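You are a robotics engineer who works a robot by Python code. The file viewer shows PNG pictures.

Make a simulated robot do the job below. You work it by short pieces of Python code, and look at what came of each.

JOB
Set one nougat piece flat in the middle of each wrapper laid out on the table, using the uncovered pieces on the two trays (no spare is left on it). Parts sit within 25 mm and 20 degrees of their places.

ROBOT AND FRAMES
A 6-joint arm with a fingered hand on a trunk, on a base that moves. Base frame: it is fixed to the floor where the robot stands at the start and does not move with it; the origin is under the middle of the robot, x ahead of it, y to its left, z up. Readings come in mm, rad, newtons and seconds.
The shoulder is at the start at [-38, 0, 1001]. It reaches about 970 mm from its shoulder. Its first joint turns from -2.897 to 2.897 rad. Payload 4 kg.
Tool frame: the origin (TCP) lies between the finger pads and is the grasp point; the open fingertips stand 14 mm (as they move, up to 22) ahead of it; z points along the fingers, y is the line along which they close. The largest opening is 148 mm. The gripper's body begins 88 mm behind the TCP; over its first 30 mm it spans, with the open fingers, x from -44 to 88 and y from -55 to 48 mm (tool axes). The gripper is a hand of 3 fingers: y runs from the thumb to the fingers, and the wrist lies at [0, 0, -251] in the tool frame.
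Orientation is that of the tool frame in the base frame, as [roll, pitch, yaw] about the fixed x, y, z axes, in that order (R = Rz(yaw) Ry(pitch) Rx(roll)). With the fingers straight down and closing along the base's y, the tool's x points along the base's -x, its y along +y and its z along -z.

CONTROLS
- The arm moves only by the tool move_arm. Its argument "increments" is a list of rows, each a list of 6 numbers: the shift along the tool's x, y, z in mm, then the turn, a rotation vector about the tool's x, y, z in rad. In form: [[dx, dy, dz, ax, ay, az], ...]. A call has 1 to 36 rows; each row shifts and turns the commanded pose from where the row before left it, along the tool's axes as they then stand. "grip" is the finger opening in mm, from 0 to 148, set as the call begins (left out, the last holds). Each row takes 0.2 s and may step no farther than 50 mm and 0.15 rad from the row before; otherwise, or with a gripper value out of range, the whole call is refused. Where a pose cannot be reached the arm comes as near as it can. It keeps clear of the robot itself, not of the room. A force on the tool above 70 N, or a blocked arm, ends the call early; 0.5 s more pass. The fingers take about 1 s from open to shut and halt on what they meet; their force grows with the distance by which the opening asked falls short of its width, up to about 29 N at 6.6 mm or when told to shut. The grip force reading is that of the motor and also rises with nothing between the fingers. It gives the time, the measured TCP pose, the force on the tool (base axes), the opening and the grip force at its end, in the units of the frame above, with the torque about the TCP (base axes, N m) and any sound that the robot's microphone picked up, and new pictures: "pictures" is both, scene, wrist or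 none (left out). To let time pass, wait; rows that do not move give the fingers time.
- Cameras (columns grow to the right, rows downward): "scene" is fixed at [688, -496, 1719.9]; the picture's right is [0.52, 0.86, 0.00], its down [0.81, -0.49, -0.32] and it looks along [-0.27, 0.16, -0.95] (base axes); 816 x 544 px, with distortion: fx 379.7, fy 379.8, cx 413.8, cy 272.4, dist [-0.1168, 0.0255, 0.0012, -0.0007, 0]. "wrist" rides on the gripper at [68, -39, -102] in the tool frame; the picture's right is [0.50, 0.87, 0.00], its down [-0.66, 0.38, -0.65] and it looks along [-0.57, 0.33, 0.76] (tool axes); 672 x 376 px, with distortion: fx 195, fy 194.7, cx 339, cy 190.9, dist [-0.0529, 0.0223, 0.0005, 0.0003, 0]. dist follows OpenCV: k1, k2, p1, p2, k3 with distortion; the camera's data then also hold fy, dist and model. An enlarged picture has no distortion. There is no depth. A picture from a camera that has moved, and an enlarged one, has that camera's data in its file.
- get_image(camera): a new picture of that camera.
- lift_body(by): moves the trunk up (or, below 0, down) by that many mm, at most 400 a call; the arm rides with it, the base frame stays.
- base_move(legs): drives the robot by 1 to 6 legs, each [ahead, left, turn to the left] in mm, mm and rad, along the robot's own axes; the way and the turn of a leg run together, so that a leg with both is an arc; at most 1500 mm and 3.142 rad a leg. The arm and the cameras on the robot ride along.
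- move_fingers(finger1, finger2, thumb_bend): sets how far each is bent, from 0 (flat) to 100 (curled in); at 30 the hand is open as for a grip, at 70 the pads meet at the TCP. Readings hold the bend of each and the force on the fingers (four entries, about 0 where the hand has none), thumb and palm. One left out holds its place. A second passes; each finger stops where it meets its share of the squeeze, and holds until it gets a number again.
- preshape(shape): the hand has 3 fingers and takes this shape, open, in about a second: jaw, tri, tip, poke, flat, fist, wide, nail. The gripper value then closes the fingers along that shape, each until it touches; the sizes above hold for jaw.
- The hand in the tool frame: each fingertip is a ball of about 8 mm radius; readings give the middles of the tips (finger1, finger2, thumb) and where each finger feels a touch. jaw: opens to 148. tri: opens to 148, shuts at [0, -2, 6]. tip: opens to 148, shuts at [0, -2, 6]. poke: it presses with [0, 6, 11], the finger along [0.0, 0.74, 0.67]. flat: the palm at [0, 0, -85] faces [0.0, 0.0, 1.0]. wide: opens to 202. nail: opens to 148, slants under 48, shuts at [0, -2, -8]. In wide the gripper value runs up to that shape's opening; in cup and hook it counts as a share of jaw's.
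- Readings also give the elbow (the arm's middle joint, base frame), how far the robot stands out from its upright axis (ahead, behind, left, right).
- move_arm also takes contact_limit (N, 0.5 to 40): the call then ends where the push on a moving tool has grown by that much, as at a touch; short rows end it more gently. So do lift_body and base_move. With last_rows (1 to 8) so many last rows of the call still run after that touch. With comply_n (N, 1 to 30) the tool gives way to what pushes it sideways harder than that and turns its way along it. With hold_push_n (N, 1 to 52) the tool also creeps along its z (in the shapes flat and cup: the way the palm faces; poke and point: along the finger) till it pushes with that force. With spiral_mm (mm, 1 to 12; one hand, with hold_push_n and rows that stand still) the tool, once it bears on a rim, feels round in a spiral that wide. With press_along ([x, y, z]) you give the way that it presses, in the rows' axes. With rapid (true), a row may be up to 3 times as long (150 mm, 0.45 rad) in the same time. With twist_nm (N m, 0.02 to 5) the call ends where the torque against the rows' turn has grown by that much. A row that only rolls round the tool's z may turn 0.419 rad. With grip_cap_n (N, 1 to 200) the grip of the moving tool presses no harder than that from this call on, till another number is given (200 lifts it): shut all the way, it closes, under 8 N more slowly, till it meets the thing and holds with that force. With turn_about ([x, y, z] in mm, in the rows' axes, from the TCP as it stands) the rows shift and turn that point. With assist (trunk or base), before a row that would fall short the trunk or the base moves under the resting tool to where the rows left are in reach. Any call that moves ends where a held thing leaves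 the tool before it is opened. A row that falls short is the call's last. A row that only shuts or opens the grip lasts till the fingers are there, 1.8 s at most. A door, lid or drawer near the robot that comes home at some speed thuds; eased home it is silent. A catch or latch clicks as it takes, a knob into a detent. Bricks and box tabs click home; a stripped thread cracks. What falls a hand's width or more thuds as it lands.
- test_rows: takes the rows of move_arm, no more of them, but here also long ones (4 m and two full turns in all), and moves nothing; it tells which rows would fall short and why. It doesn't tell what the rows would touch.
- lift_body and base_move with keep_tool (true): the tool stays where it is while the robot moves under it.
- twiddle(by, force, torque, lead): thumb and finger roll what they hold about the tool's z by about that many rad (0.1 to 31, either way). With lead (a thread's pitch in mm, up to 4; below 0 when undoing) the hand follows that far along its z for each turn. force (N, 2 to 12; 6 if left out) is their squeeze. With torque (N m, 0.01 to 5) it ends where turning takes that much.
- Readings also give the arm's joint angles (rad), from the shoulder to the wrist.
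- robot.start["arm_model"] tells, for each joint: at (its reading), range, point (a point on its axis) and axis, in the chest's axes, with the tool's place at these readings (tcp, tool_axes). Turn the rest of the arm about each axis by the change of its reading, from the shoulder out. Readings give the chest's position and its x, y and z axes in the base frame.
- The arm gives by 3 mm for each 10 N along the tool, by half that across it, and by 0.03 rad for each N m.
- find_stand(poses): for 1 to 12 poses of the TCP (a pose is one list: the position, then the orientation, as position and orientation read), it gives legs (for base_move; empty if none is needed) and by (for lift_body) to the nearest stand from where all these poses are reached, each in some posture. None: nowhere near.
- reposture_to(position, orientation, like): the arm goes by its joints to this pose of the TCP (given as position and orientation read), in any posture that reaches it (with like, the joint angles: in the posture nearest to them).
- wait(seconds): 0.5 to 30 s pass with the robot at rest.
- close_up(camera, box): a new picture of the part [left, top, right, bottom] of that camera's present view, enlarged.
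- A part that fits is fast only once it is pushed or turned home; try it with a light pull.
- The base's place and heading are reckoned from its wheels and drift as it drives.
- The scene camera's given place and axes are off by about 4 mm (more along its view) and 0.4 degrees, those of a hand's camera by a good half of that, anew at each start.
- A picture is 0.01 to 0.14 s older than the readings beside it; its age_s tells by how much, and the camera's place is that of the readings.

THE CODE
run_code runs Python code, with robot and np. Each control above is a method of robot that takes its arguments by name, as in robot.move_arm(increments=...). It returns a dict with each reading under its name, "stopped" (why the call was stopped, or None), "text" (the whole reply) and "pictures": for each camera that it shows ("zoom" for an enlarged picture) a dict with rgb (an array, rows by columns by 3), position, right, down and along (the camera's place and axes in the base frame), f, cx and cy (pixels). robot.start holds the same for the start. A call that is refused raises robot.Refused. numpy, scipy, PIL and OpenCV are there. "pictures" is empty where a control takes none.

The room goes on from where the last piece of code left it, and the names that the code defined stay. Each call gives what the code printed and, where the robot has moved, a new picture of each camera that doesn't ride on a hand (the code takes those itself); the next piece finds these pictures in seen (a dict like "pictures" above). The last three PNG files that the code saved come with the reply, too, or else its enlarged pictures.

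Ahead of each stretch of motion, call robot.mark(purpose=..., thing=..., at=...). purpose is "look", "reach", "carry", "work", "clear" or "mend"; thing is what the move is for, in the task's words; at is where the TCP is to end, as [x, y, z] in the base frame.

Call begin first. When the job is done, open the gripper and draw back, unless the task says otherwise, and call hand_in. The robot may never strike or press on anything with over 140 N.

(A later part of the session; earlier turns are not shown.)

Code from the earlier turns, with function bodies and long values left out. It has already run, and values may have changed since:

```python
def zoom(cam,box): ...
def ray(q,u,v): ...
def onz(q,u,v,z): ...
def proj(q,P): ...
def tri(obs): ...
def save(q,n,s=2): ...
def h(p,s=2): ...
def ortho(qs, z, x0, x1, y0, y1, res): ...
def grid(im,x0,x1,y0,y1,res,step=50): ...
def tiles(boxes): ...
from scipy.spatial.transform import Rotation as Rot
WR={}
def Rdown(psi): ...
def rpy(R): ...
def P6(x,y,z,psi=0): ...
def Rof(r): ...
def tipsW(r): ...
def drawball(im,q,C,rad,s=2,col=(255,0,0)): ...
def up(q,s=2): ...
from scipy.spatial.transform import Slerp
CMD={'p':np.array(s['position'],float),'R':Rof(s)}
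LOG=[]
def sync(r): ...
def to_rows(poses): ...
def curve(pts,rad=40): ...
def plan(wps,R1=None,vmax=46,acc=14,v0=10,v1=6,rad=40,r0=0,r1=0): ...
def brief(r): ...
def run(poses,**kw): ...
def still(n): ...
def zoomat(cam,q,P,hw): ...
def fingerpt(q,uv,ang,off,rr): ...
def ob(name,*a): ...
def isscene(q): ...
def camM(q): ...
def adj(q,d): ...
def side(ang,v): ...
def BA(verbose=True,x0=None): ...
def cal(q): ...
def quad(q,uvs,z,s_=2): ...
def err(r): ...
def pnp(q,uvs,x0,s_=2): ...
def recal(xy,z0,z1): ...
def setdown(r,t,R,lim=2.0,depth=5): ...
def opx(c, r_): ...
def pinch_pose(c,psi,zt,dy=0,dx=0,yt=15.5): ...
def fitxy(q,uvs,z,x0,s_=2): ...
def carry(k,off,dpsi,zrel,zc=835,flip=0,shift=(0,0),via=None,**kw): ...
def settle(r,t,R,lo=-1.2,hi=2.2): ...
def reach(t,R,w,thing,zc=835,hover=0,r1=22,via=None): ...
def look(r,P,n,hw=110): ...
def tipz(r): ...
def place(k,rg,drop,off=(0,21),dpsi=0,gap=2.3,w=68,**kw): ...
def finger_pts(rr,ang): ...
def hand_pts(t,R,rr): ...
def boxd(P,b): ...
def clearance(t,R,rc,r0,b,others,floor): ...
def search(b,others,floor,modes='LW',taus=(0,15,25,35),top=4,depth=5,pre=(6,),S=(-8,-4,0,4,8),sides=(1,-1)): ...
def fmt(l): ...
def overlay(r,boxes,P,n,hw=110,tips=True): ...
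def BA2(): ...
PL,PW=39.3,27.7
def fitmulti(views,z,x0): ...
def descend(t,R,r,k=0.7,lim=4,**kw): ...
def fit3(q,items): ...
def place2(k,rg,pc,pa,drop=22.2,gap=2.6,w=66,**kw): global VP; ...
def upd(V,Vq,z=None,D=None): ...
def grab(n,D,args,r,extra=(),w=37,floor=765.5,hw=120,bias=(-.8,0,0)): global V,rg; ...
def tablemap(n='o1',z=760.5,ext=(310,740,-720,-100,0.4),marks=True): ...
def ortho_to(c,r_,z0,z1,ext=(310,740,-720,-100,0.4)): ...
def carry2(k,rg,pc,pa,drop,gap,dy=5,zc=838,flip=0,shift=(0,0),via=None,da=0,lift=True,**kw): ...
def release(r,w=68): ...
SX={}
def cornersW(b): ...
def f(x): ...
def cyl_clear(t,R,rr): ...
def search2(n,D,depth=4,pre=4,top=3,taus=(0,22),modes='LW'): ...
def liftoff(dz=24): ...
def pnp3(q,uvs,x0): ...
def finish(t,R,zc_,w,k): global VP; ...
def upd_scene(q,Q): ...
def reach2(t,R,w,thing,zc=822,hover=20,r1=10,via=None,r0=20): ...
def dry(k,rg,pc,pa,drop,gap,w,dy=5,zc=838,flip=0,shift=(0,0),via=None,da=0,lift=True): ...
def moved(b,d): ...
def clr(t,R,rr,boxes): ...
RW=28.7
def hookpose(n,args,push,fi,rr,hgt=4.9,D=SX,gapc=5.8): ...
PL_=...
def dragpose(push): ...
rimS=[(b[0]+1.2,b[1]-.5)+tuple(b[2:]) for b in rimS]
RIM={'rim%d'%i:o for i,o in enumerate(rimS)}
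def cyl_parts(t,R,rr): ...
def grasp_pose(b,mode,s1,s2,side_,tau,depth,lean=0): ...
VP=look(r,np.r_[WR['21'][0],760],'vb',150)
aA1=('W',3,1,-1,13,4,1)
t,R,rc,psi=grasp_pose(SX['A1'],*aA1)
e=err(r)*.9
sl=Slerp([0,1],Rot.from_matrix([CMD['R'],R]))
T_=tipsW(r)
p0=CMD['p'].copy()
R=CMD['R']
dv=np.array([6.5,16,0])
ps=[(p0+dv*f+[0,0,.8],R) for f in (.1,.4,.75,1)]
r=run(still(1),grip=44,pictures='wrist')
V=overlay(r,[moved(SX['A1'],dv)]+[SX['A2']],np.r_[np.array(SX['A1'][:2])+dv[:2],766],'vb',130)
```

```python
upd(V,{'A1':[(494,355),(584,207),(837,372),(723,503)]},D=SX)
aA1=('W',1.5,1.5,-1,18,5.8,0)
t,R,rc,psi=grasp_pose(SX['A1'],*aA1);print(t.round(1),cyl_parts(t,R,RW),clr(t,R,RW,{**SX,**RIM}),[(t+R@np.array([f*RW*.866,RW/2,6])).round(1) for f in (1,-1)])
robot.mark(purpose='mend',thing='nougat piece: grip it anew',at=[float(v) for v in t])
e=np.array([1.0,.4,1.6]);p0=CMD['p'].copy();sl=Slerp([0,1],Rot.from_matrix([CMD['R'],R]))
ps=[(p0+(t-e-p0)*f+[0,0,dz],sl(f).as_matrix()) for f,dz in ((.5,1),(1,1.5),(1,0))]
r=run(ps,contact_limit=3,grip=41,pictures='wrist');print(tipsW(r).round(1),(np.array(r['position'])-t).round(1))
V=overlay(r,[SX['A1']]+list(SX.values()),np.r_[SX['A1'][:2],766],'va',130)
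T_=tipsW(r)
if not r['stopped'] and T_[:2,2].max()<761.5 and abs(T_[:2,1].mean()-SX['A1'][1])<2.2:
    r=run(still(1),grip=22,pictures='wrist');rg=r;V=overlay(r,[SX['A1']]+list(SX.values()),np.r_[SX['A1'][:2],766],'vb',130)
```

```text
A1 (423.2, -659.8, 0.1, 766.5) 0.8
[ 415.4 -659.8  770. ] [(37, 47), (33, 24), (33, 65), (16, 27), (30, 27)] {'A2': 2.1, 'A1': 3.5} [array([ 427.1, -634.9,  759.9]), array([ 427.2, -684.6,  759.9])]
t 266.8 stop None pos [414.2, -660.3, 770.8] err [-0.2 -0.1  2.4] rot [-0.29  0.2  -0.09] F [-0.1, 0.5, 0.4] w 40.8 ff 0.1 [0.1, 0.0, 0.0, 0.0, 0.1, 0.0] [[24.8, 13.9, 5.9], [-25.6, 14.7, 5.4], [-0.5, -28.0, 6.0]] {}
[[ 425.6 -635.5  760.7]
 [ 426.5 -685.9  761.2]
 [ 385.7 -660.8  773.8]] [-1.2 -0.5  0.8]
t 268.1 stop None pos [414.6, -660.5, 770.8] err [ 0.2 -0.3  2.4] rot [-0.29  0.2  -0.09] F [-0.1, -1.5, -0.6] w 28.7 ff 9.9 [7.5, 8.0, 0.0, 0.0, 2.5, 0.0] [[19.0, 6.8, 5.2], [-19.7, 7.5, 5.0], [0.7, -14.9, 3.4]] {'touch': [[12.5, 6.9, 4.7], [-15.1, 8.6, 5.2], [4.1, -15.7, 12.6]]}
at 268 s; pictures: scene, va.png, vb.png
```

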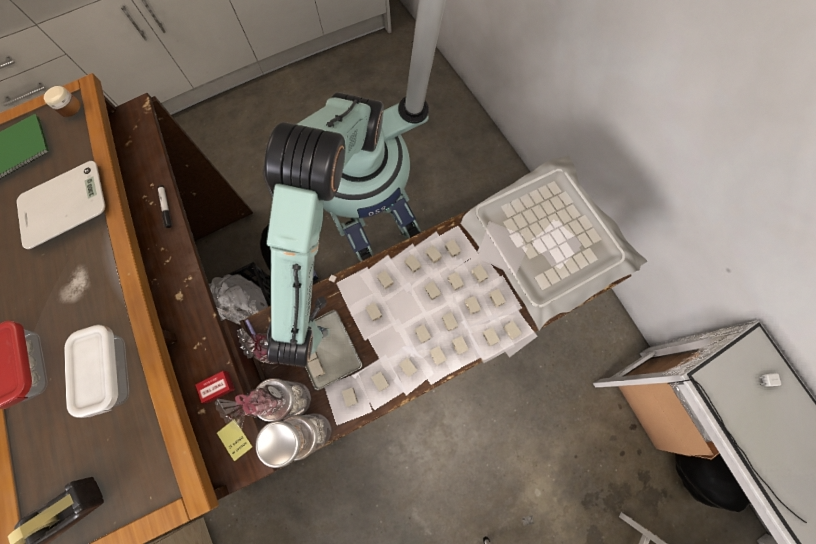

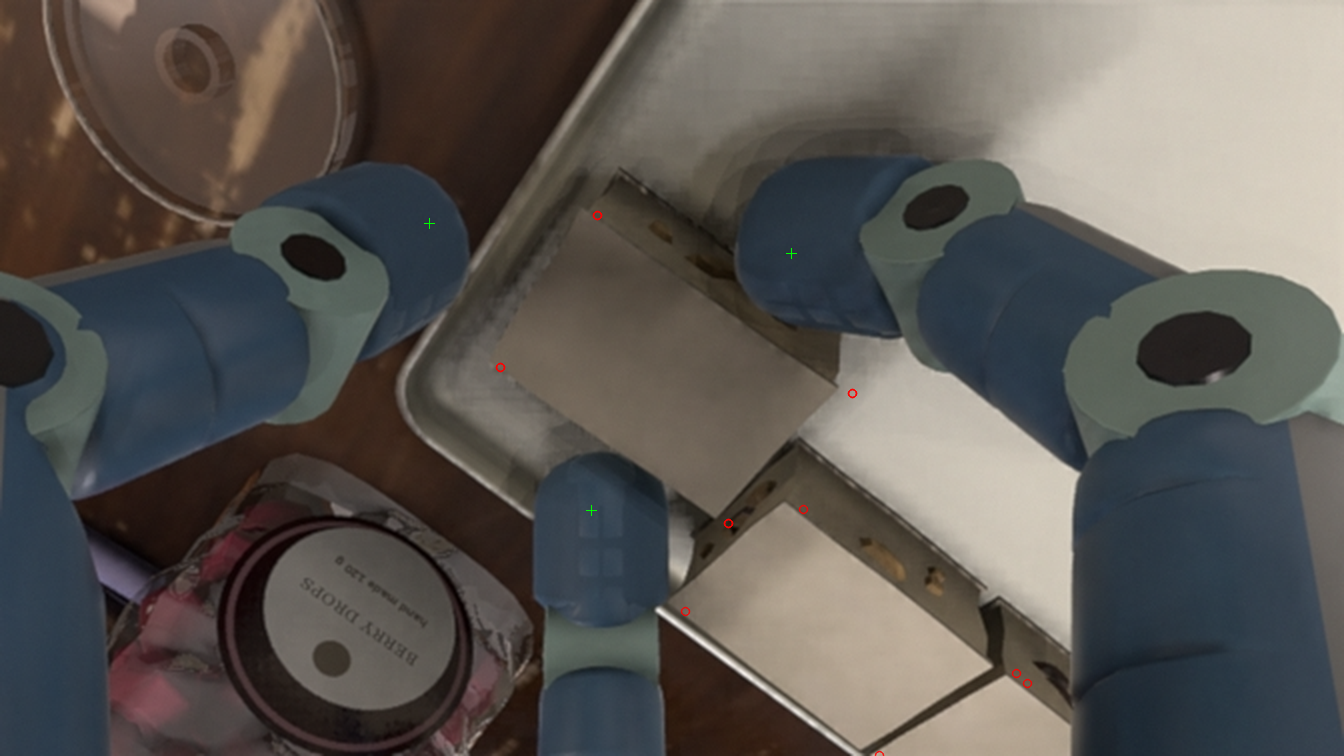

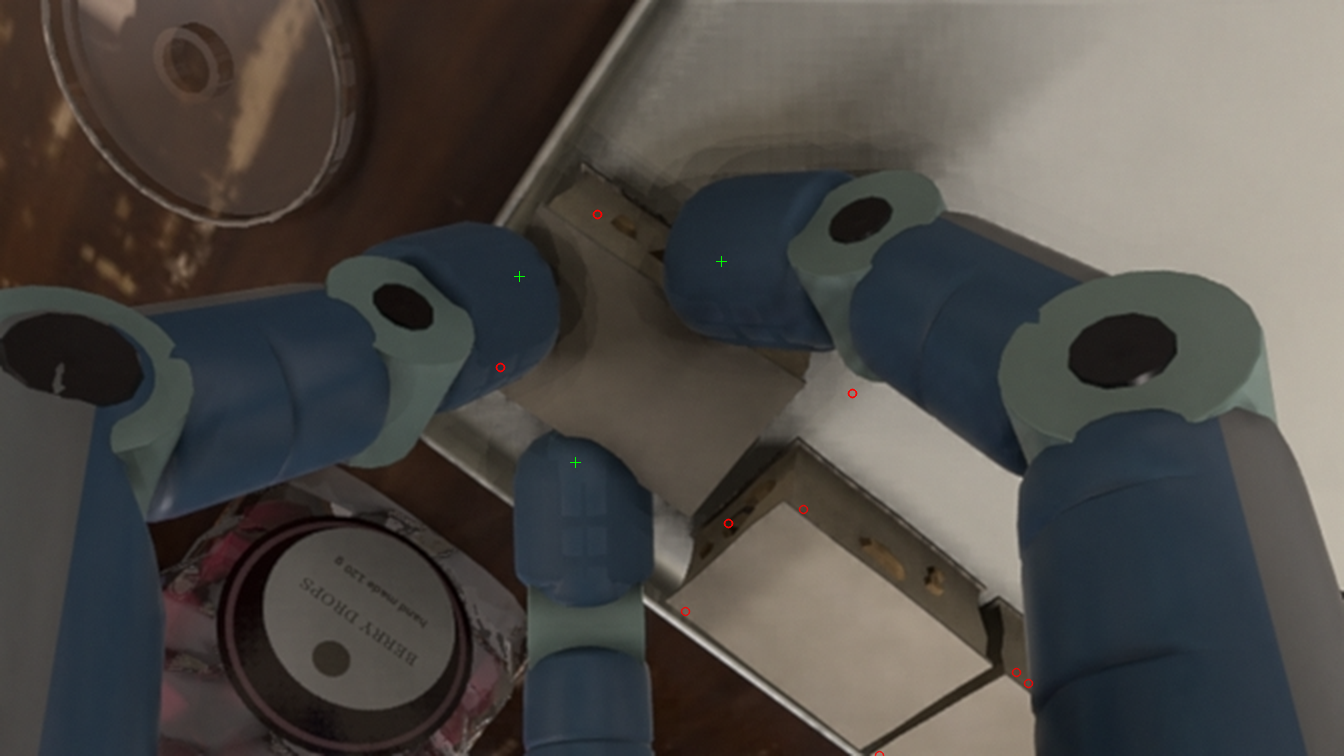

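```python
uv=[None,(547,208),(806,381),(692,517)]
x,e=fitxy(V,uv,767.5,SX['A1'][:3]);print(x,e)
t,R=dry('11',rg,x[:2],x[2],5.4,2.4,52,zc=812,dy=3.5);cl=clr(t,R,35,PL_);print(cl);assert not cl and e<1.5
SX.pop('A1')
r=place2('11',rg,x[:2],x[2],drop=5.4,gap=2.4,w=52,zc=812,dy=3.5)
```

```text
[ 418.  -662.2    1.5] 0.2
[ 377.5 -485.2  767.8] 9 room [26, 29, 48, 81, 120, 154, 176, 180, 180] open 179 every row is in reach
fingertips at the last pose, as now be
{}
t 270.4 stop None pos [378.4, -484.6, 769.4] err [0.9 0.6 1.4] rot [-0.4  -0.    0.05] F [0.1, -0.5, -0.2] w 29.5 ff 9.5 [7.9, 8.1, 0.1, 0.0, 2.5, 0.1] [[19.0, 6.8, 5.2], [-19.7, 7.5, 5.0], [0.7, -14.9, 3.4]] {'touch': [[13.7, 6.7, 4.8], [-14.5, 8.1, 5.6], [3.9, -15.9, 11.6]]}
aim [ 377.5 -485.2  767.8]
over 1.6
t 271.6 stop None pos [378.5, -484.7, 769.6] err [1.  0.5 1.6] rot [-0.28  0.16  0.11] F [0.5, -1.5, 0.2] w 51.5 ff 0.1 [0.1, 0.1, 0.0, 0.0, 0.0, 0.0] [[29.9, 15.8, 6.1], [-29.5, 16.0, 6.0], [0.1, -32.8, 6.5]] {}
at 272 s; pictures: scene, va.png, vb.png
```

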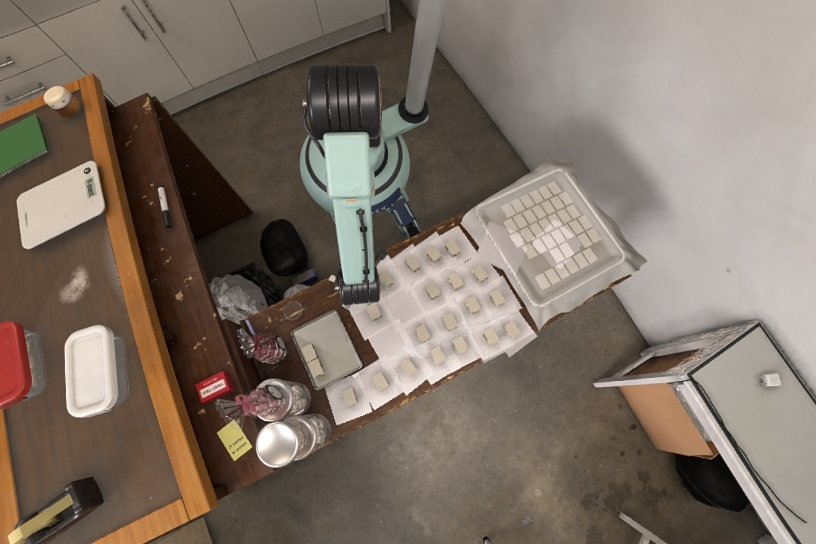

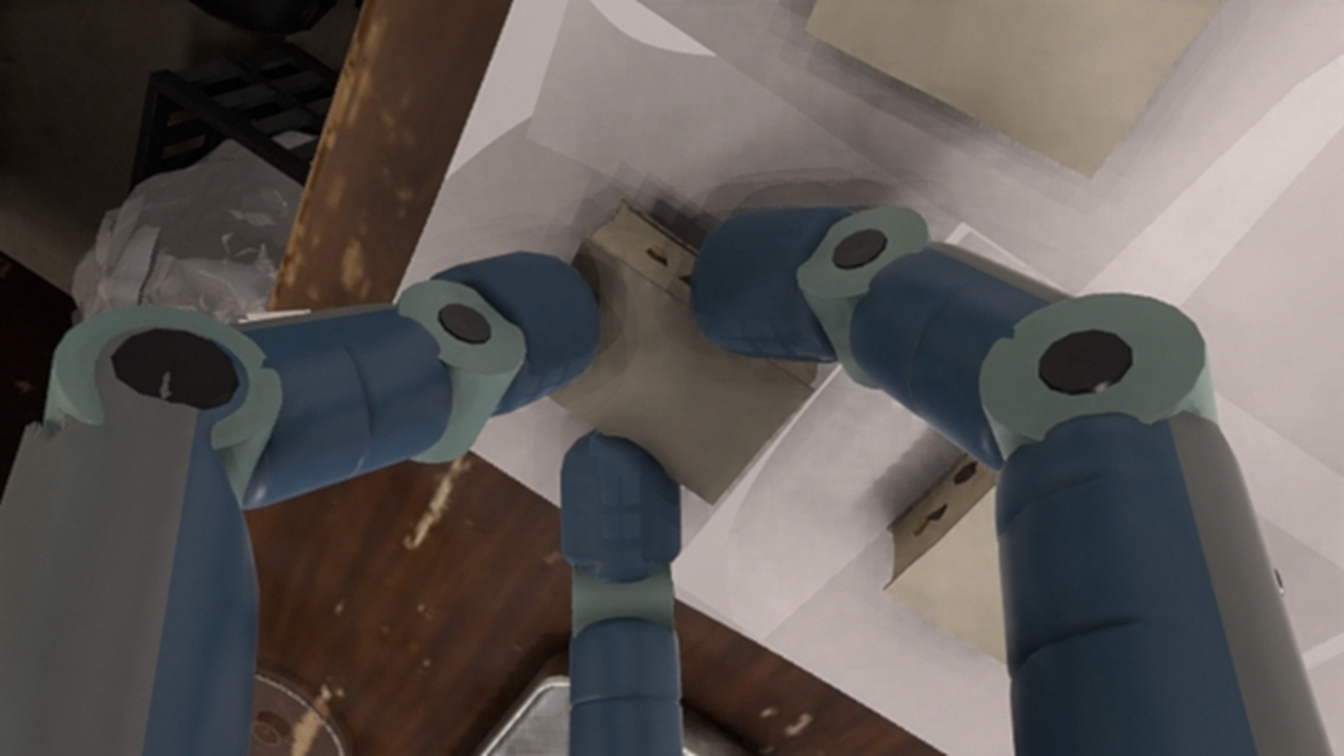

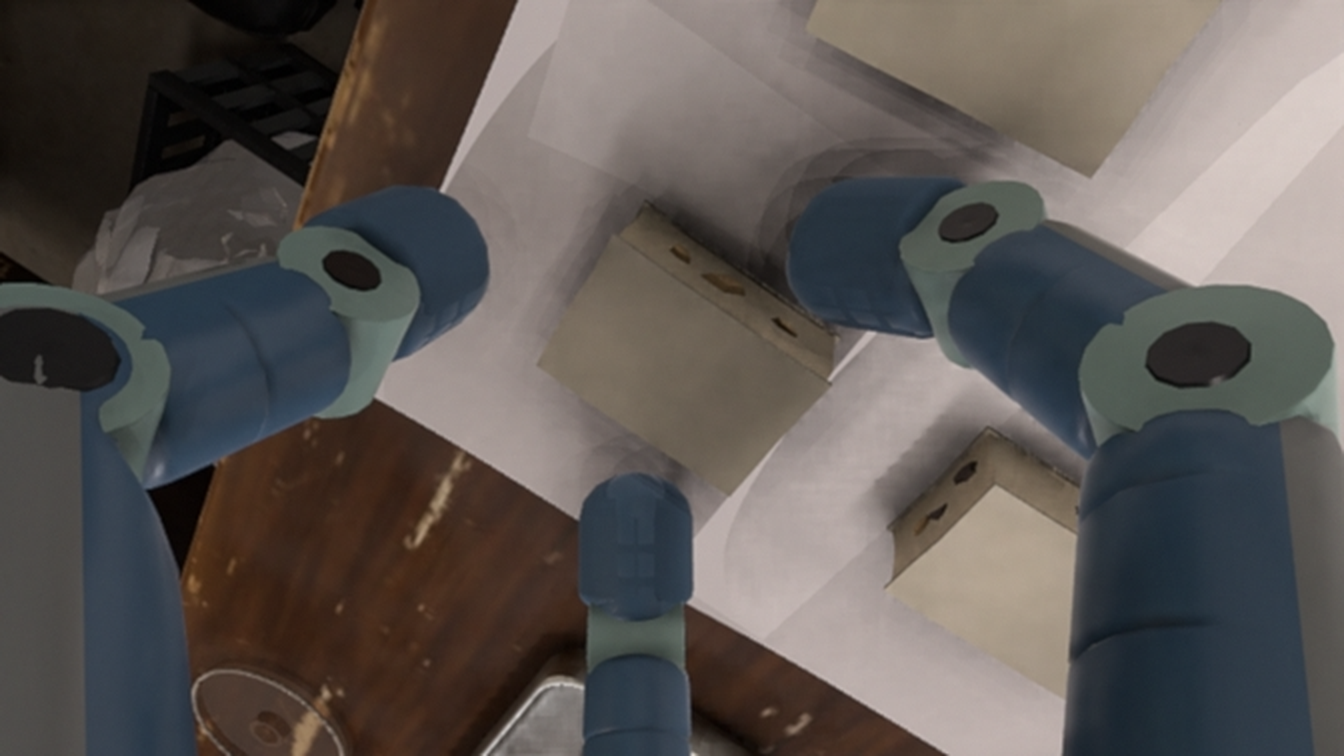

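```python
uv=[(537,364),(619,236),(831,382),(727,497)]
x,e=fitxy(VP,uv,760,(384,-487,-3));print(x,e,WR['11'][:2],pnp(VP,uv,[384,-487,760,0,0,-3]));PL_['p11']=(*x,760)
q=zoom('scene',[285,305,375,395]);save(q,'va')
```

```text
[ 384.7 -486.    -4.4] 0.5 (array([ 384.12769471, -487.35162904]), np.float64(-2.766816195376556)) (array([ 3.848e+02, -4.865e+02,  7.589e+02, -2.400e+00,  1.000e-01,
       -4.400e+00]), np.float64(0.8))
at 272 s; pictures: va.png
```

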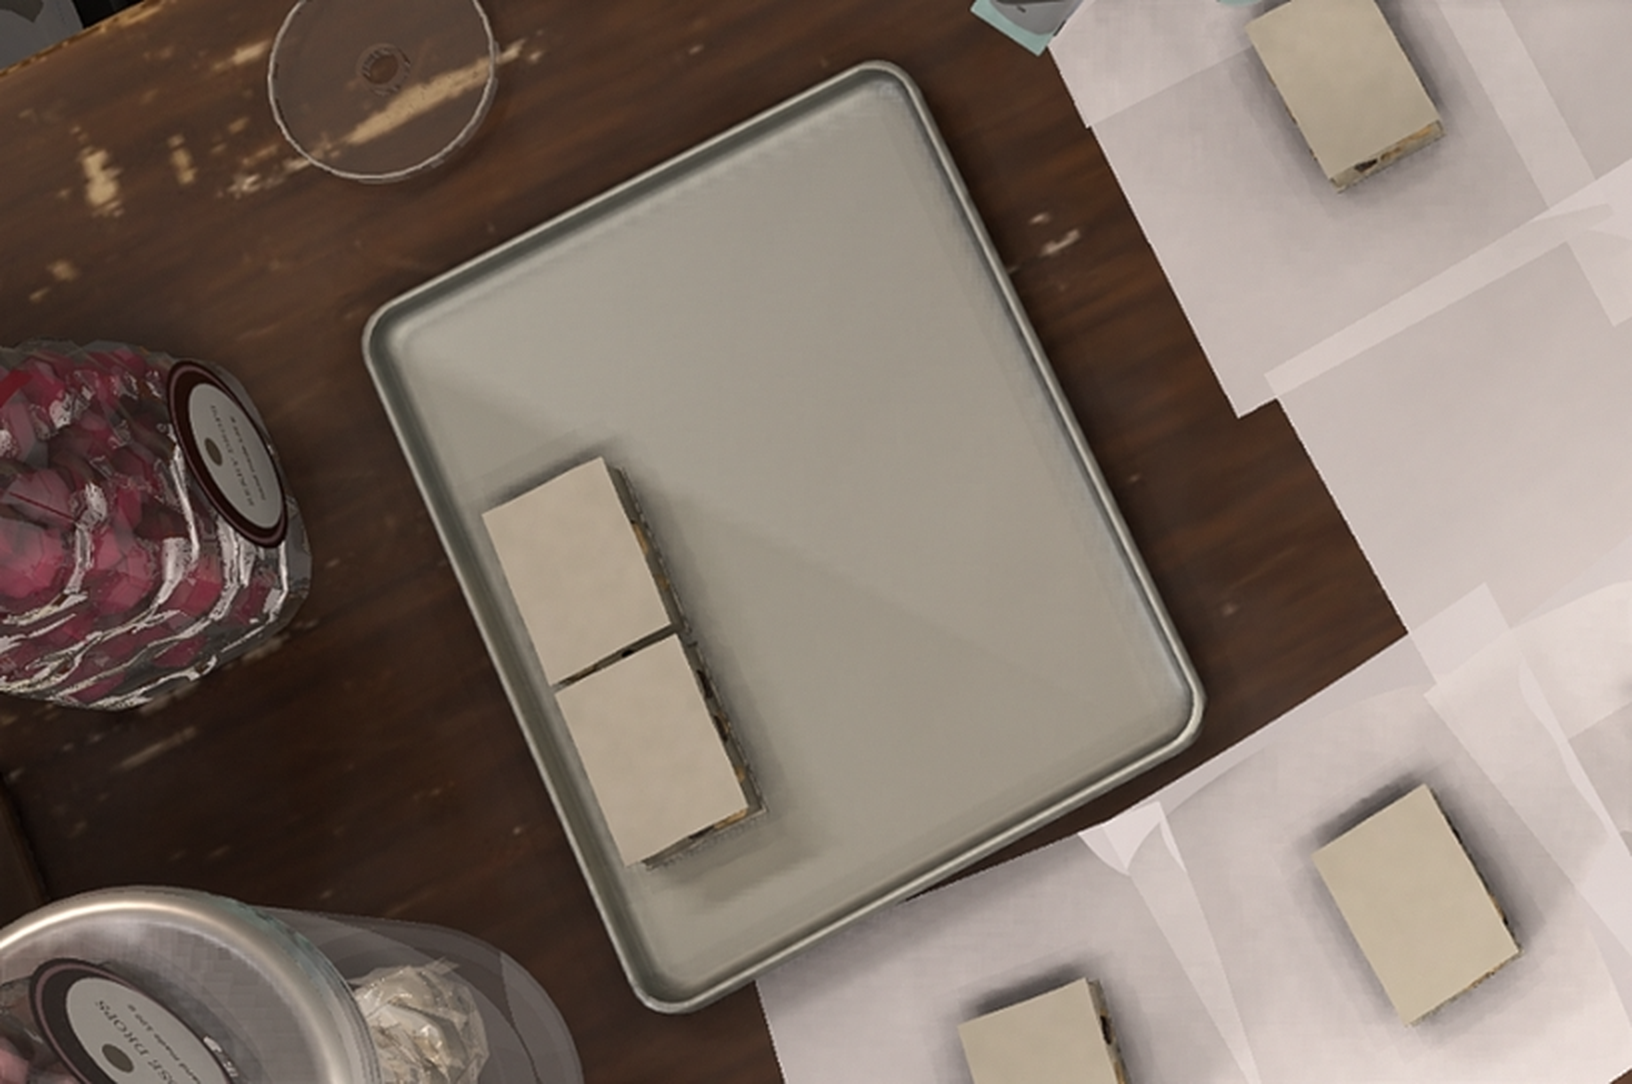

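```python
upd_scene(q,{'A2':[(483,515),(603,458),(674,624),(553,686)],'A3':[(554,691),(675,635),(749,805),(627,866)]})
rimS=[(b[0]-1.8,b[1]+.3)+tuple(b[2:]) for b in rimS];RIM={'rim%d'%i:o for i,o in enumerate(rimS)}
for push in (16,20,24):
  for tau in (14,16,18):
    for sk in (0,2):
      b=moved(SX['A2'],(0,push));t,R,rc,psi=grasp_pose(b,'W',1.5+sk,1.5-sk,-1,tau,5.8)
      print('final',push,tau,sk,round(psi),cyl_parts(t,R,RW),cyl_parts(t+[0,0,40],R,rc)[:2],clr(t,R,RW,{'A3':SX['A3'],**RIM}))
for tau in (10,14):
  for lean in (0,4,7):
    t,R,rc,psi=grasp_pose(SX['A2'],'W',-1,-1,-1,tau,0.5,lean)
    print('hook',tau,lean,round(psi),cyl_parts(t,R,RW),cyl_parts(t+[0,5,20],R,34),clr(t,R,RW,{**SX,**RIM}))
```

```text
A2 [ 465.3 -679.1   -3.8  766.5] 0.4
A3 [ 506.5 -682.    -3.8  766.5] 0.6
final 16 14 0 -94 [(19, 20), (33, 10), (33, 43), (30, 48), (30, 41)] [(37, 20), (32, 22)] {'A3': 2.6}
final 16 14 2 -88 [(19, 19), (33, 15), (33, 46), (30, 49), (30, 42)] [(19, 20), (32, 26)] {'A3': -0.4}
final 16 16 0 -94 [(37, 18), (33, 8), (33, 35), (30, 50), (30, 43)] [(37, 18), (32, 19)] {'A3': 2.1}
final 16 16 2 -88 [(19, 18), (33, 14), (33, 39), (30, 52), (30, 45)] [(19, 19), (32, 24)] {'A3': -0.9}
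final 16 18 0 -94 [(37, 17), (33, 6), (33, 28), (15, 51), (30, 45)] [(37, 17), (32, 17)] {'A3': 1.6, 'rim3': 5.8}
final 16 18 2 -88 [(19, 17), (33, 13), (33, 33), (29, 53), (30, 47)] [(37, 18), (32, 22)] {'A3': -1.4}
final 20 14 0 -94 [(19, 23), (33, 14), (33, 45), (30, 51), (30, 44)] [(37, 23), (32, 26)] {'A3': 1.7}
final 20 14 2 -88 [(19, 22), (33, 19), (33, 49), (30, 52), (30, 45)] [(19, 23), (32, 29)] {'A3': -1.1}
final 20 16 0 -94 [(37, 22), (33, 12), (33, 38), (15, 53), (30, 46)] [(37, 22), (32, 23)] {'A3': 1.1}
final 20 16 2 -88 [(19, 21), (33, 18), (33, 42), (30, 54), (30, 48)] [(19, 22), (32, 27)] {'A3': -1.6}
final 20 18 0 -94 [(37, 20), (33, 10), (33, 31), (15, 53), (30, 48)] [(37, 20), (32, 21)] {'A3': 0.6}
final 20 18 2 -88 [(19, 20), (33, 17), (33, 36), (29, 57), (30, 50)] [(37, 21), (32, 26)] {'A3': -2.2}
final 24 14 0 -94 [(19, 26), (33, 18), (33, 48), (30, 54), (30, 47)] [(37, 27), (32, 29)] {'A3': 1.5}
final 24 14 2 -88 [(19, 25), (33, 23), (33, 51), (30, 55), (30, 48)] [(19, 26), (32, 33)] {'A3': -0.9}
final 24 16 0 -94 [(19, 25), (33, 16), (33, 41), (15, 55), (30, 49)] [(37, 25), (32, 27)] {'A3': 0.8}
final 24 16 2 -88 [(19, 25), (33, 22), (33, 45), (30, 57), (30, 51)] [(19, 26), (32, 31)] {'A3': -1.4}
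final 24 18 0 -94 [(37, 24), (33, 14), (33, 34), (15, 56), (30, 51)] [(37, 24), (32, 25)] {'A3': 0.1}
final 24 18 2 -88 [(19, 24), (33, 21), (33, 39), (15, 59), (30, 53)] [(19, 25), (32, 30)] {'A3': -2.0}
hook 10 0 -94 [(19, 13), (33, 6), (33, 52), (30, 35), (30, 22)] [(19, 15), (33, 18), (33, 61), (15, 40), (30, 26)] {'A2': 3.5, 'rim3': 3.0}
hook 10 4 -94 [(19, 15), (33, 21), (33, 62), (15, 38), (30, 28)] [(19, 18), (33, 32), (33, 70), (15, 41), (30, 32)] {'A2': 3.4, 'rim3': 3.4}
hook 10 7 -94 [(19, 17), (19, 32), (33, 70), (15, 39), (30, 33)] [(19, 20), (19, 34), (33, 77), (15, 41), (30, 37)] {'A2': 3.1, 'rim3': 3.6}
hook 14 0 -94 [(37, 9), (33, -3), (33, 36), (15, 39), (30, 27)] [(19, 13), (33, 10), (33, 45), (15, 41), (30, 31)] {'A2': 3.5, 'rim3': 2.9}
hook 14 4 -94 [(19, 13), (33, 14), (33, 46), (15, 39), (30, 33)] [(19, 15), (33, 24), (33, 55), (15, 42), (30, 37)] {'A2': 3.4, 'rim3': 3.2}
hook 14 7 -94 [(19, 14), (33, 26), (33, 55), (15, 40), (30, 38)] [(19, 17), (19, 31), (33, 63), (14, 42), (30, 42)] {'A2': 3.1, 'rim3': 3.4}
at 272 s; pictures: none, as the robot has not moved
```

```python
TV=np.array([-RW*np.cos(np.pi/6),RW/2,6])
def a2poses():
    b=SX['A2'];a=np.radians(b[2]);v=np.array([-np.sin(a),np.cos(a),0])
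    Rh=grasp_pose(b,'W',0,0,-1,15,0,5)[1];Rf=grasp_pose(b,'W',0,0,-1,15,0,0)[1]
    tip=np.array([b[0]+1.5,b[1],766.])-v*(PW/2+10.5)
    return tip,Rh,Rf,v
tip,Rh,Rf,v=a2poses();th=tip-Rh@TV;print(tip.round(1),th.round(1),cyl_parts(th,Rh,RW),clr(th,Rh,RW,{**SX,**RIM}))
r=reach2(th+[0,4,0],Rh,52,'nougat piece on the small tray',zc=812,hover=20,r0=18,r1=60)
V=overlay(r,[SX['A2']]+list(SX.values()),np.r_[SX['A2'][:2],766],'va',170)
```

```text
[ 465.2 -703.4  766. ] [ 454.6 -677.   773.2] [(19, 13), (33, 17), (33, 46), (15, 40), (30, 36)] {'A2': 2.9, 'rim3': 3.5}
least room to the jars and bag 14.7 10
t 273.9 stop None pos [455.5, -672.5, 796.4] err [0.9 0.5 3.2] rot [-0.09  0.38  0.3 ] F [-0.3, -0.7, 0.8] w 51.4 ff 0.0 [0.0, 0.0, 0.1, 0.1, 0.0, 0.1] [[28.8, 16.3, 6.2], [-29.5, 16.0, 6.0], [-0.4, -33.9, 5.9]] {}
aim [ 454.6 -673.   773.2]
at 274 s; pictures: scene, va.png
```

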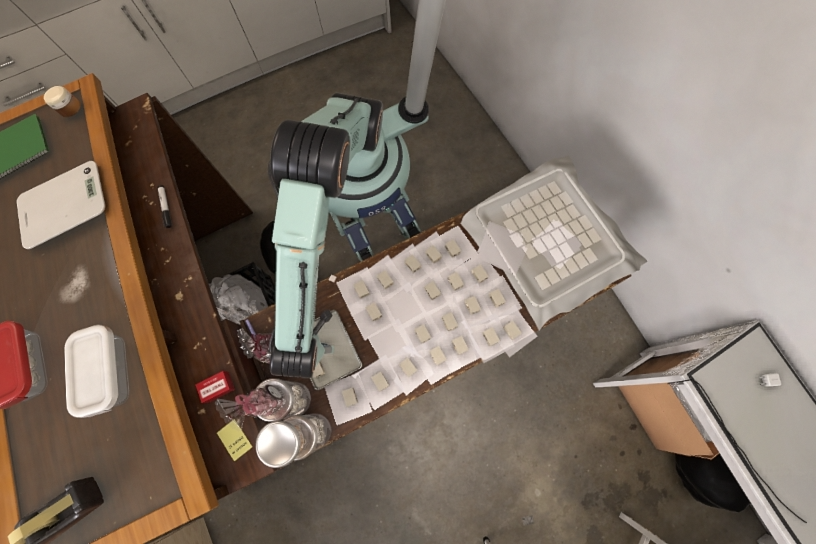

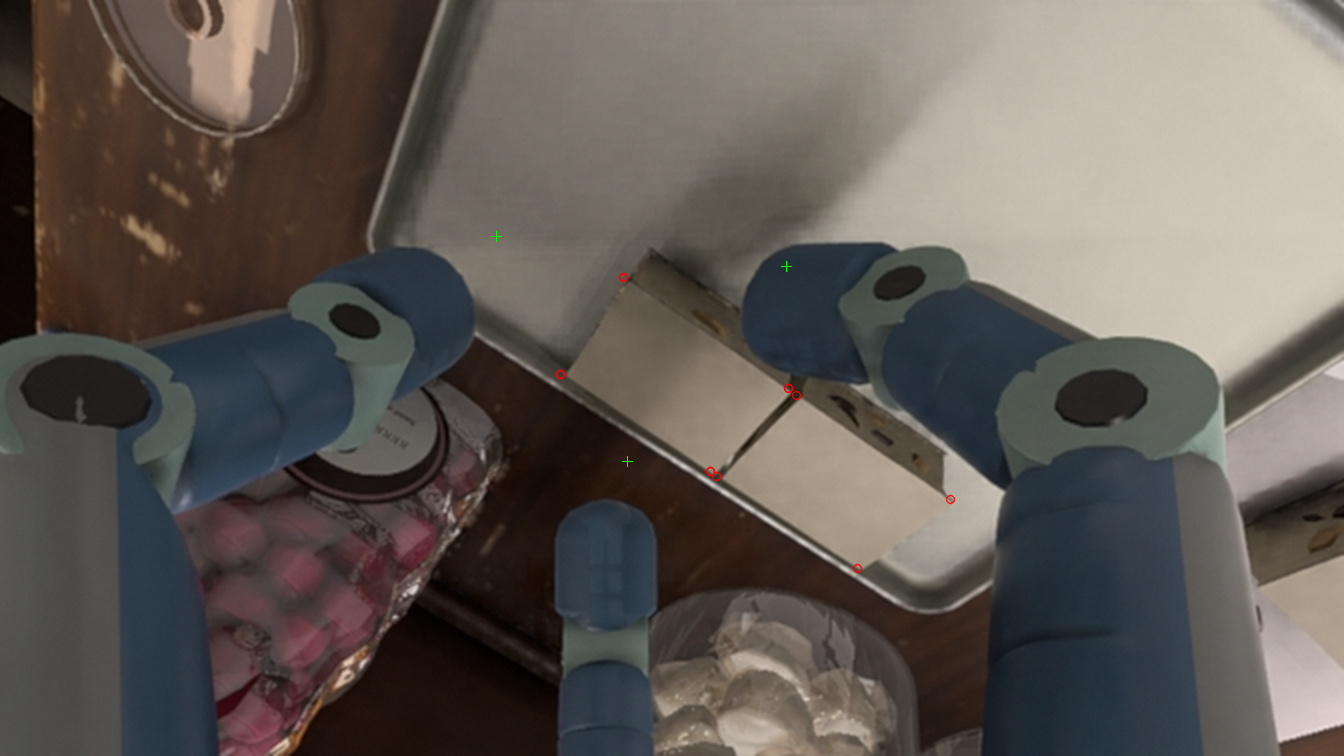

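```python
upd(V,{'A2':[(566,373),(629,279),(790,388),(714,472)]},D=SX)
tip,Rh,Rf,v=a2poses();e=np.array([.8,.5,2.0]);sl=Slerp([0,1],Rot.from_matrix([Rh,Rf]))
dv=v*23+[-3,0,0]
seq=[([0,2.5,15],0),([0,.5,10],0),([0,0,5],0),([0,0,1],0)]+[(dv*f+[0,0,-1.5*min(1,f*2)],f) for f in (.08,.28,.5,.72,.92,1)]
ps=[(tip+d-sl(f).as_matrix()@TV-e,sl(f).as_matrix()) for d,f in seq]
print([round(cyl_clear(a+e,b,RW)) for a,b in ps])
robot.mark(purpose='work',thing='nougat piece: slide it off the rim for a deep grip',at=[float(v_) for v_ in ps[-1][0]])
r=run(ps,contact_limit=4,grip=41,pictures='wrist');print(tipsW(r).round(1))
b2=moved(SX['A2'],v*20+[-2,0,0])
V=overlay(r,[b2,SX['A3']],np.r_[b2[:2],766],'va',130)
```

```text
A2 (466.1, -678.6, -3.9, 766.5) 0.6
[14, 13, 13, 13, 14, 17, 18, 18, 18, 18]
t 276.3 stop None pos [453.8, -654.6, 773.3] err [0.7 0.2 1.3] rot [-0.23  0.06 -0.16] F [0.7, -0.6, -0.7] w 40.2 ff 0.1 [0.1, 0.2, 0.0, 0.1, 0.0, 0.0] [[25.0, 13.9, 6.1], [-25.0, 14.1, 6.2], [-0.1, -29.1, 5.2]] {}
[[ 467.4 -630.5  763.7]
 [ 464.  -680.4  763.8]
 [ 424.4 -652.6  775.8]]
at 276 s; pictures: scene, va.png
```

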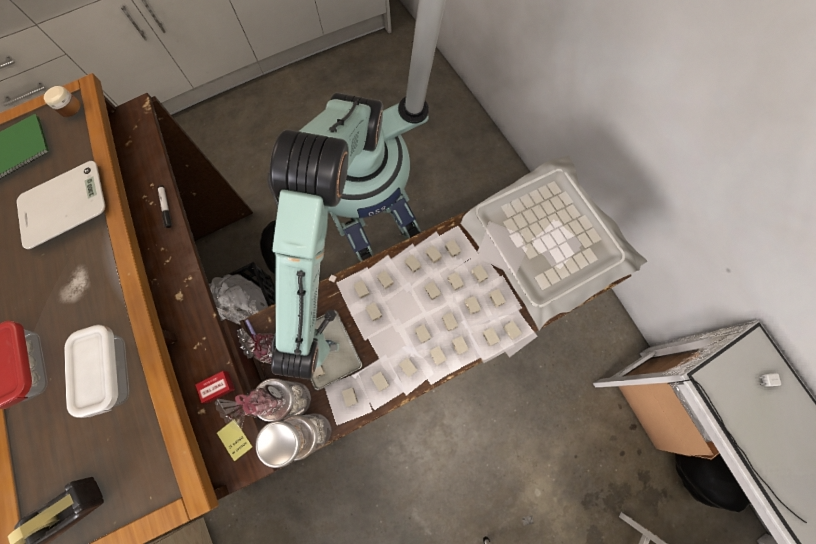

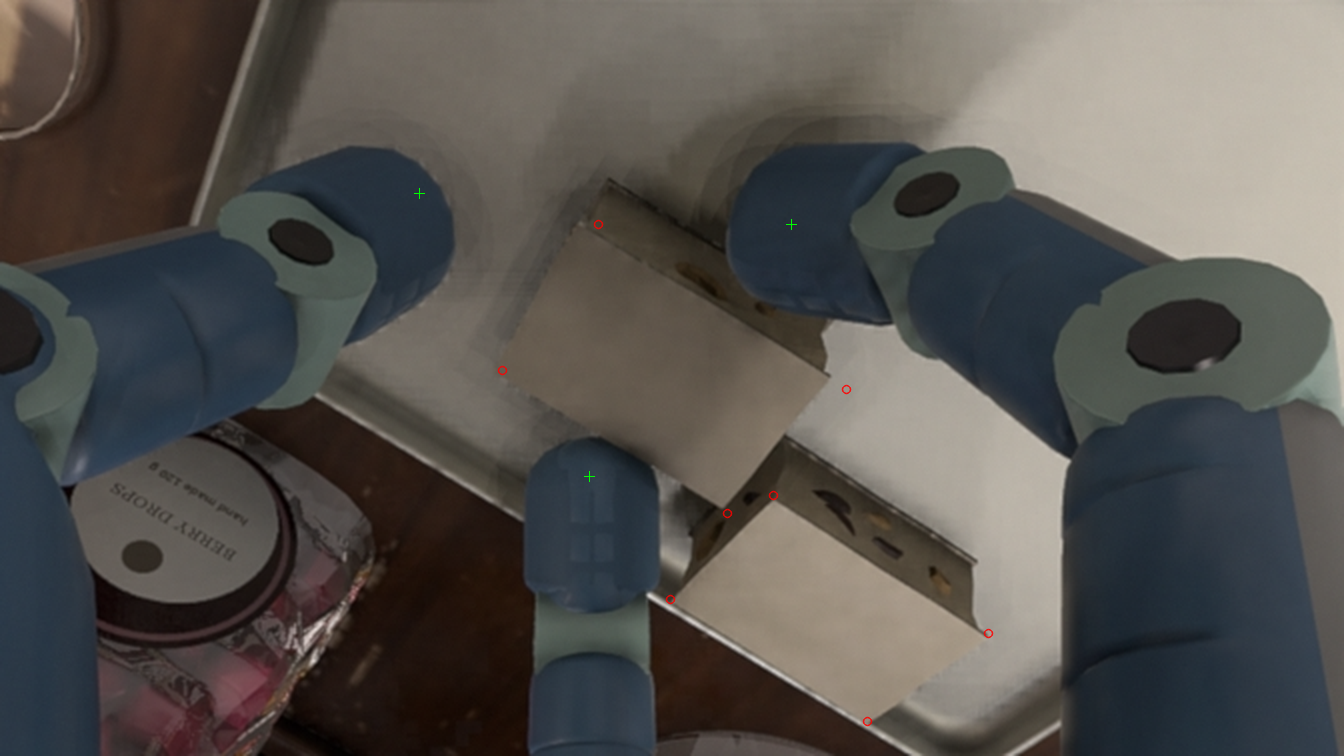

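```python
SX['A2']=b2
upd(V,{'A2':[(497,373),(578,226),(831,376),(724,507)],'A3':[(672,601),(773,500),(986,635),(866,720)]},D=SX)
aA2=('W',1,1,-1,15,5.6,0)
t,R,rc,psi=grasp_pose(SX['A2'],*aA2);print(t.round(1),cyl_parts(t,R,RW),clr(t,R,RW,{**SX,**RIM}),[(t+R@np.array([f*RW*.866,RW/2,6])).round(1) for f in (1,-1)])
assert cyl_clear(t,R,RW)>8
robot.mark(purpose='reach',thing='nougat piece on the small tray',at=[float(v_) for v_ in t])
e=np.array([.6,.6,2.0]);p0=CMD['p'].copy();sl=Slerp([0,1],Rot.from_matrix([CMD['R'],R]))
ps=[(p0+(t-e-p0)*f+[0,0,dz],sl(f).as_matrix()) for f,dz in ((.5,1.5),(1,1.5),(1,0))]
r=run(ps,contact_limit=3,pictures='wrist');print(tipsW(r).round(1),(np.array(r['position'])-t).round(1))
V=overlay(r,[SX['A2']]+list(SX.values()),np.r_[SX['A2'][:2],766],'va',130)
T_=tipsW(r)
if not r['stopped'] and T_[:2,2].max()<761.9 and abs(T_[:2,1].mean()-SX['A2'][1])<2.2:
    r=run(still(1),grip=22,pictures='wrist');rg=r;V=overlay(r,[SX['A2']]+list(SX.values()),np.r_[SX['A2'][:2],766],'vb',130)
```

```text
A2 (463.9, -659.0, -0.9, 766.5) 0.5
A3 (506.6, -682.3, -3.8, 766.5) 0.4
[ 455.1 -658.9  769.7] [(19, 23), (33, 16), (33, 45), (30, 52), (30, 45)] {'A2': 3.5, 'A3': 1.6} [array([ 467.8, -634.2,  760.2]), array([ 467. , -683.9,  760.2])]
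t 277.3 stop None pos [454.8, -659.3, 770.1] err [0.3 0.2 2.4] rot [-0.34  0.05 -0.06] F [-0.9, 0.3, -0.4] w 40.4 ff 0.1 [0.0, 0.0, 0.1, 0.0, 0.0, 0.0] [[25.0, 13.9, 6.1], [-25.0, 14.1, 6.2], [-0.1, -29.1, 5.2]] {}
[[ 467.1 -634.6  760.5]
 [ 466.4 -684.6  760.6]
 [ 425.4 -658.9  772.6]] [-0.3 -0.4  0.4]
t 278.7 stop None pos [454.8, -659.3, 770.2] err [0.3 0.2 2.5] rot [-0.34  0.05 -0.06] F [-0.1, -0.8, 0.0] w 28.5 ff 10.2 [7.6, 7.8, 0.0, 0.0, 2.1, 0.0] [[19.6, 6.3, 5.2], [-19.9, 7.6, 4.9], [0.3, -15.0, 2.2]] {'touch': [[12.6, 6.9, 5.2], [-14.0, 7.4, 4.5], [4.1, -13.3, 11.5]]}
at 279 s; pictures: scene, va.png, vb.png
```

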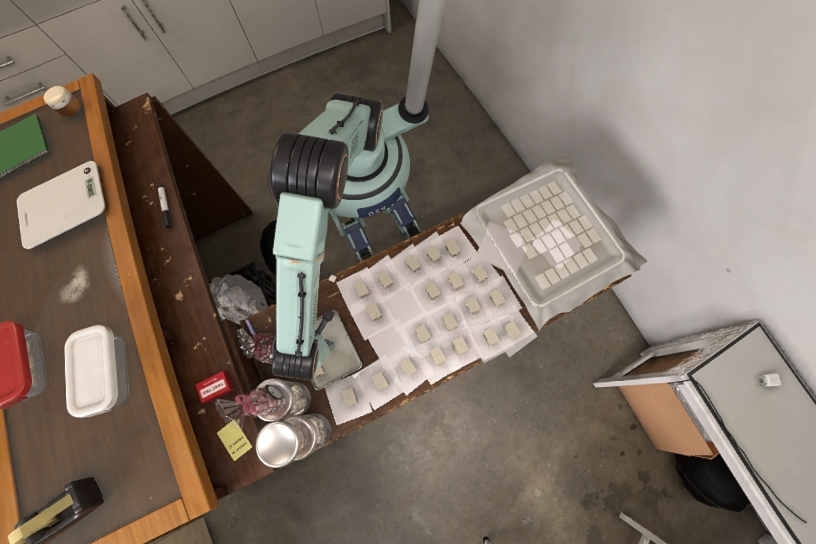

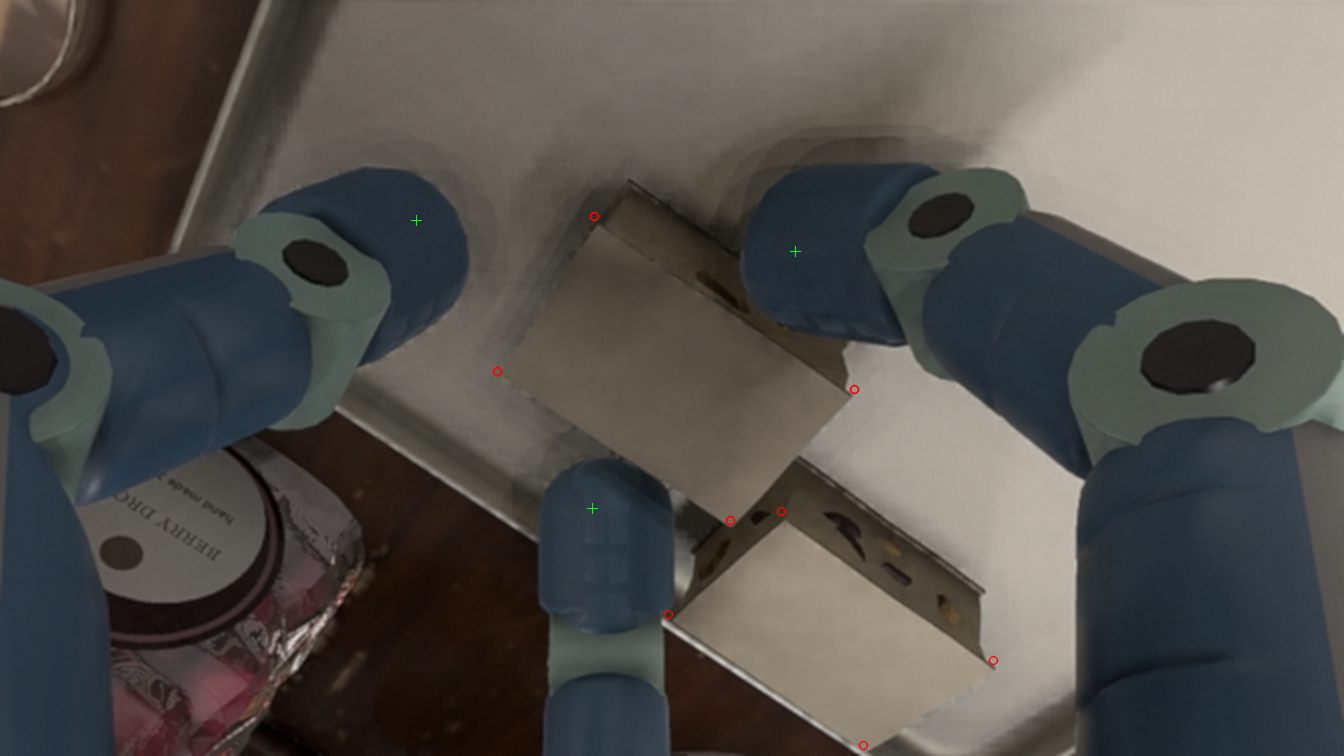

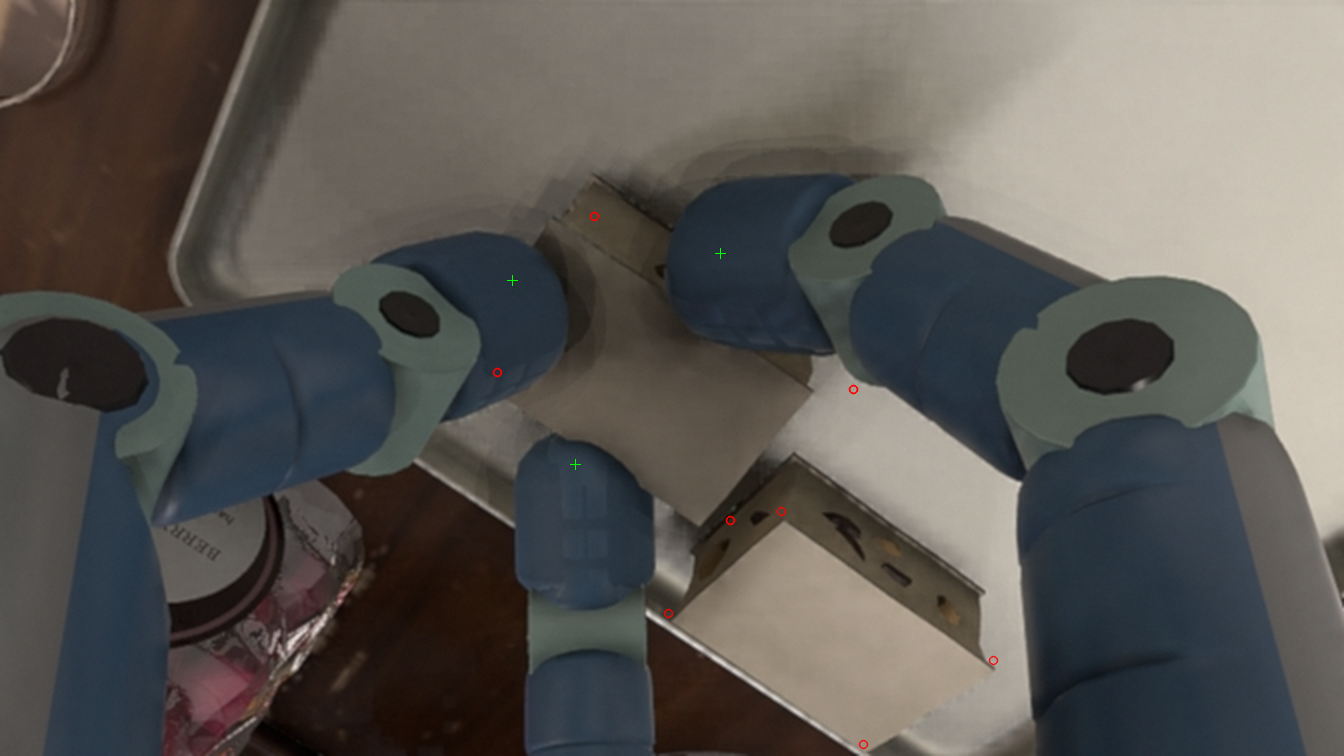

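```python
uv=[None,(552,217),(812,390),(698,526)]
x,e=fitxy(V,uv,767.5,SX['A2'][:3]);print(x,e)
p0=CMD['p'].copy();via=[p0+[-1,3,42]]
t,R=dry('31',rg,x[:2],x[2],5.4,2.4,52,zc=812,dy=3.5,lift=False,via=via,shift=(-1.5,-2));cl=clr(t,R,35,PL_);print(cl);assert not cl and e<1.5
SX.pop('A2')
r=place2('31',rg,x[:2],x[2],drop=5.4,gap=2.4,w=52,zc=812,dy=3.5,lift=False,via=via,shift=(-1.5,-2))
```

```text
[ 4.600e+02 -6.619e+02 -5.000e-01] 0.6
[ 541.  -481.4  767.2] 10 room [18, 26, 39, 65, 100, 133, 157, 170, 169, 169] open 169 every row is in reach
fingertips at the last pose, as now be
{}
t 281.1 stop None pos [542.4, -479.6, 769.2] err [1.4 1.8 1.8] rot [-0.28  0.12  0.18] F [-0.6, -0.8, -0.4] w 28.6 ff 9.8 [7.7, 8.4, 0.0, 0.0, 2.2, 0.0] [[18.7, 5.9, 5.4], [-19.9, 7.6, 4.9], [0.4, -15.3, 3.0]] {'touch': [[13.3, 6.7, 5.6], [-14.7, 6.4, 4.7], [3.0, -14.0, 11.2]]}
aim [ 541.  -481.4  767.2]
over 2.0
t 282.3 stop None pos [542.1, -479.8, 769.4] err [1.1 1.6 2. ] rot [-0.28  0.12  0.18] F [-0.2, 0.3, 0.1] w 52.4 ff 0.1 [0.0, 0.0, 0.0, 0.0, 0.0, 0.0] [[29.8, 16.4, 6.3], [-30.2, 16.5, 5.7], [-0.2, -32.8, 5.2]] {}
at 282 s; pictures: scene, va.png, vb.png
```

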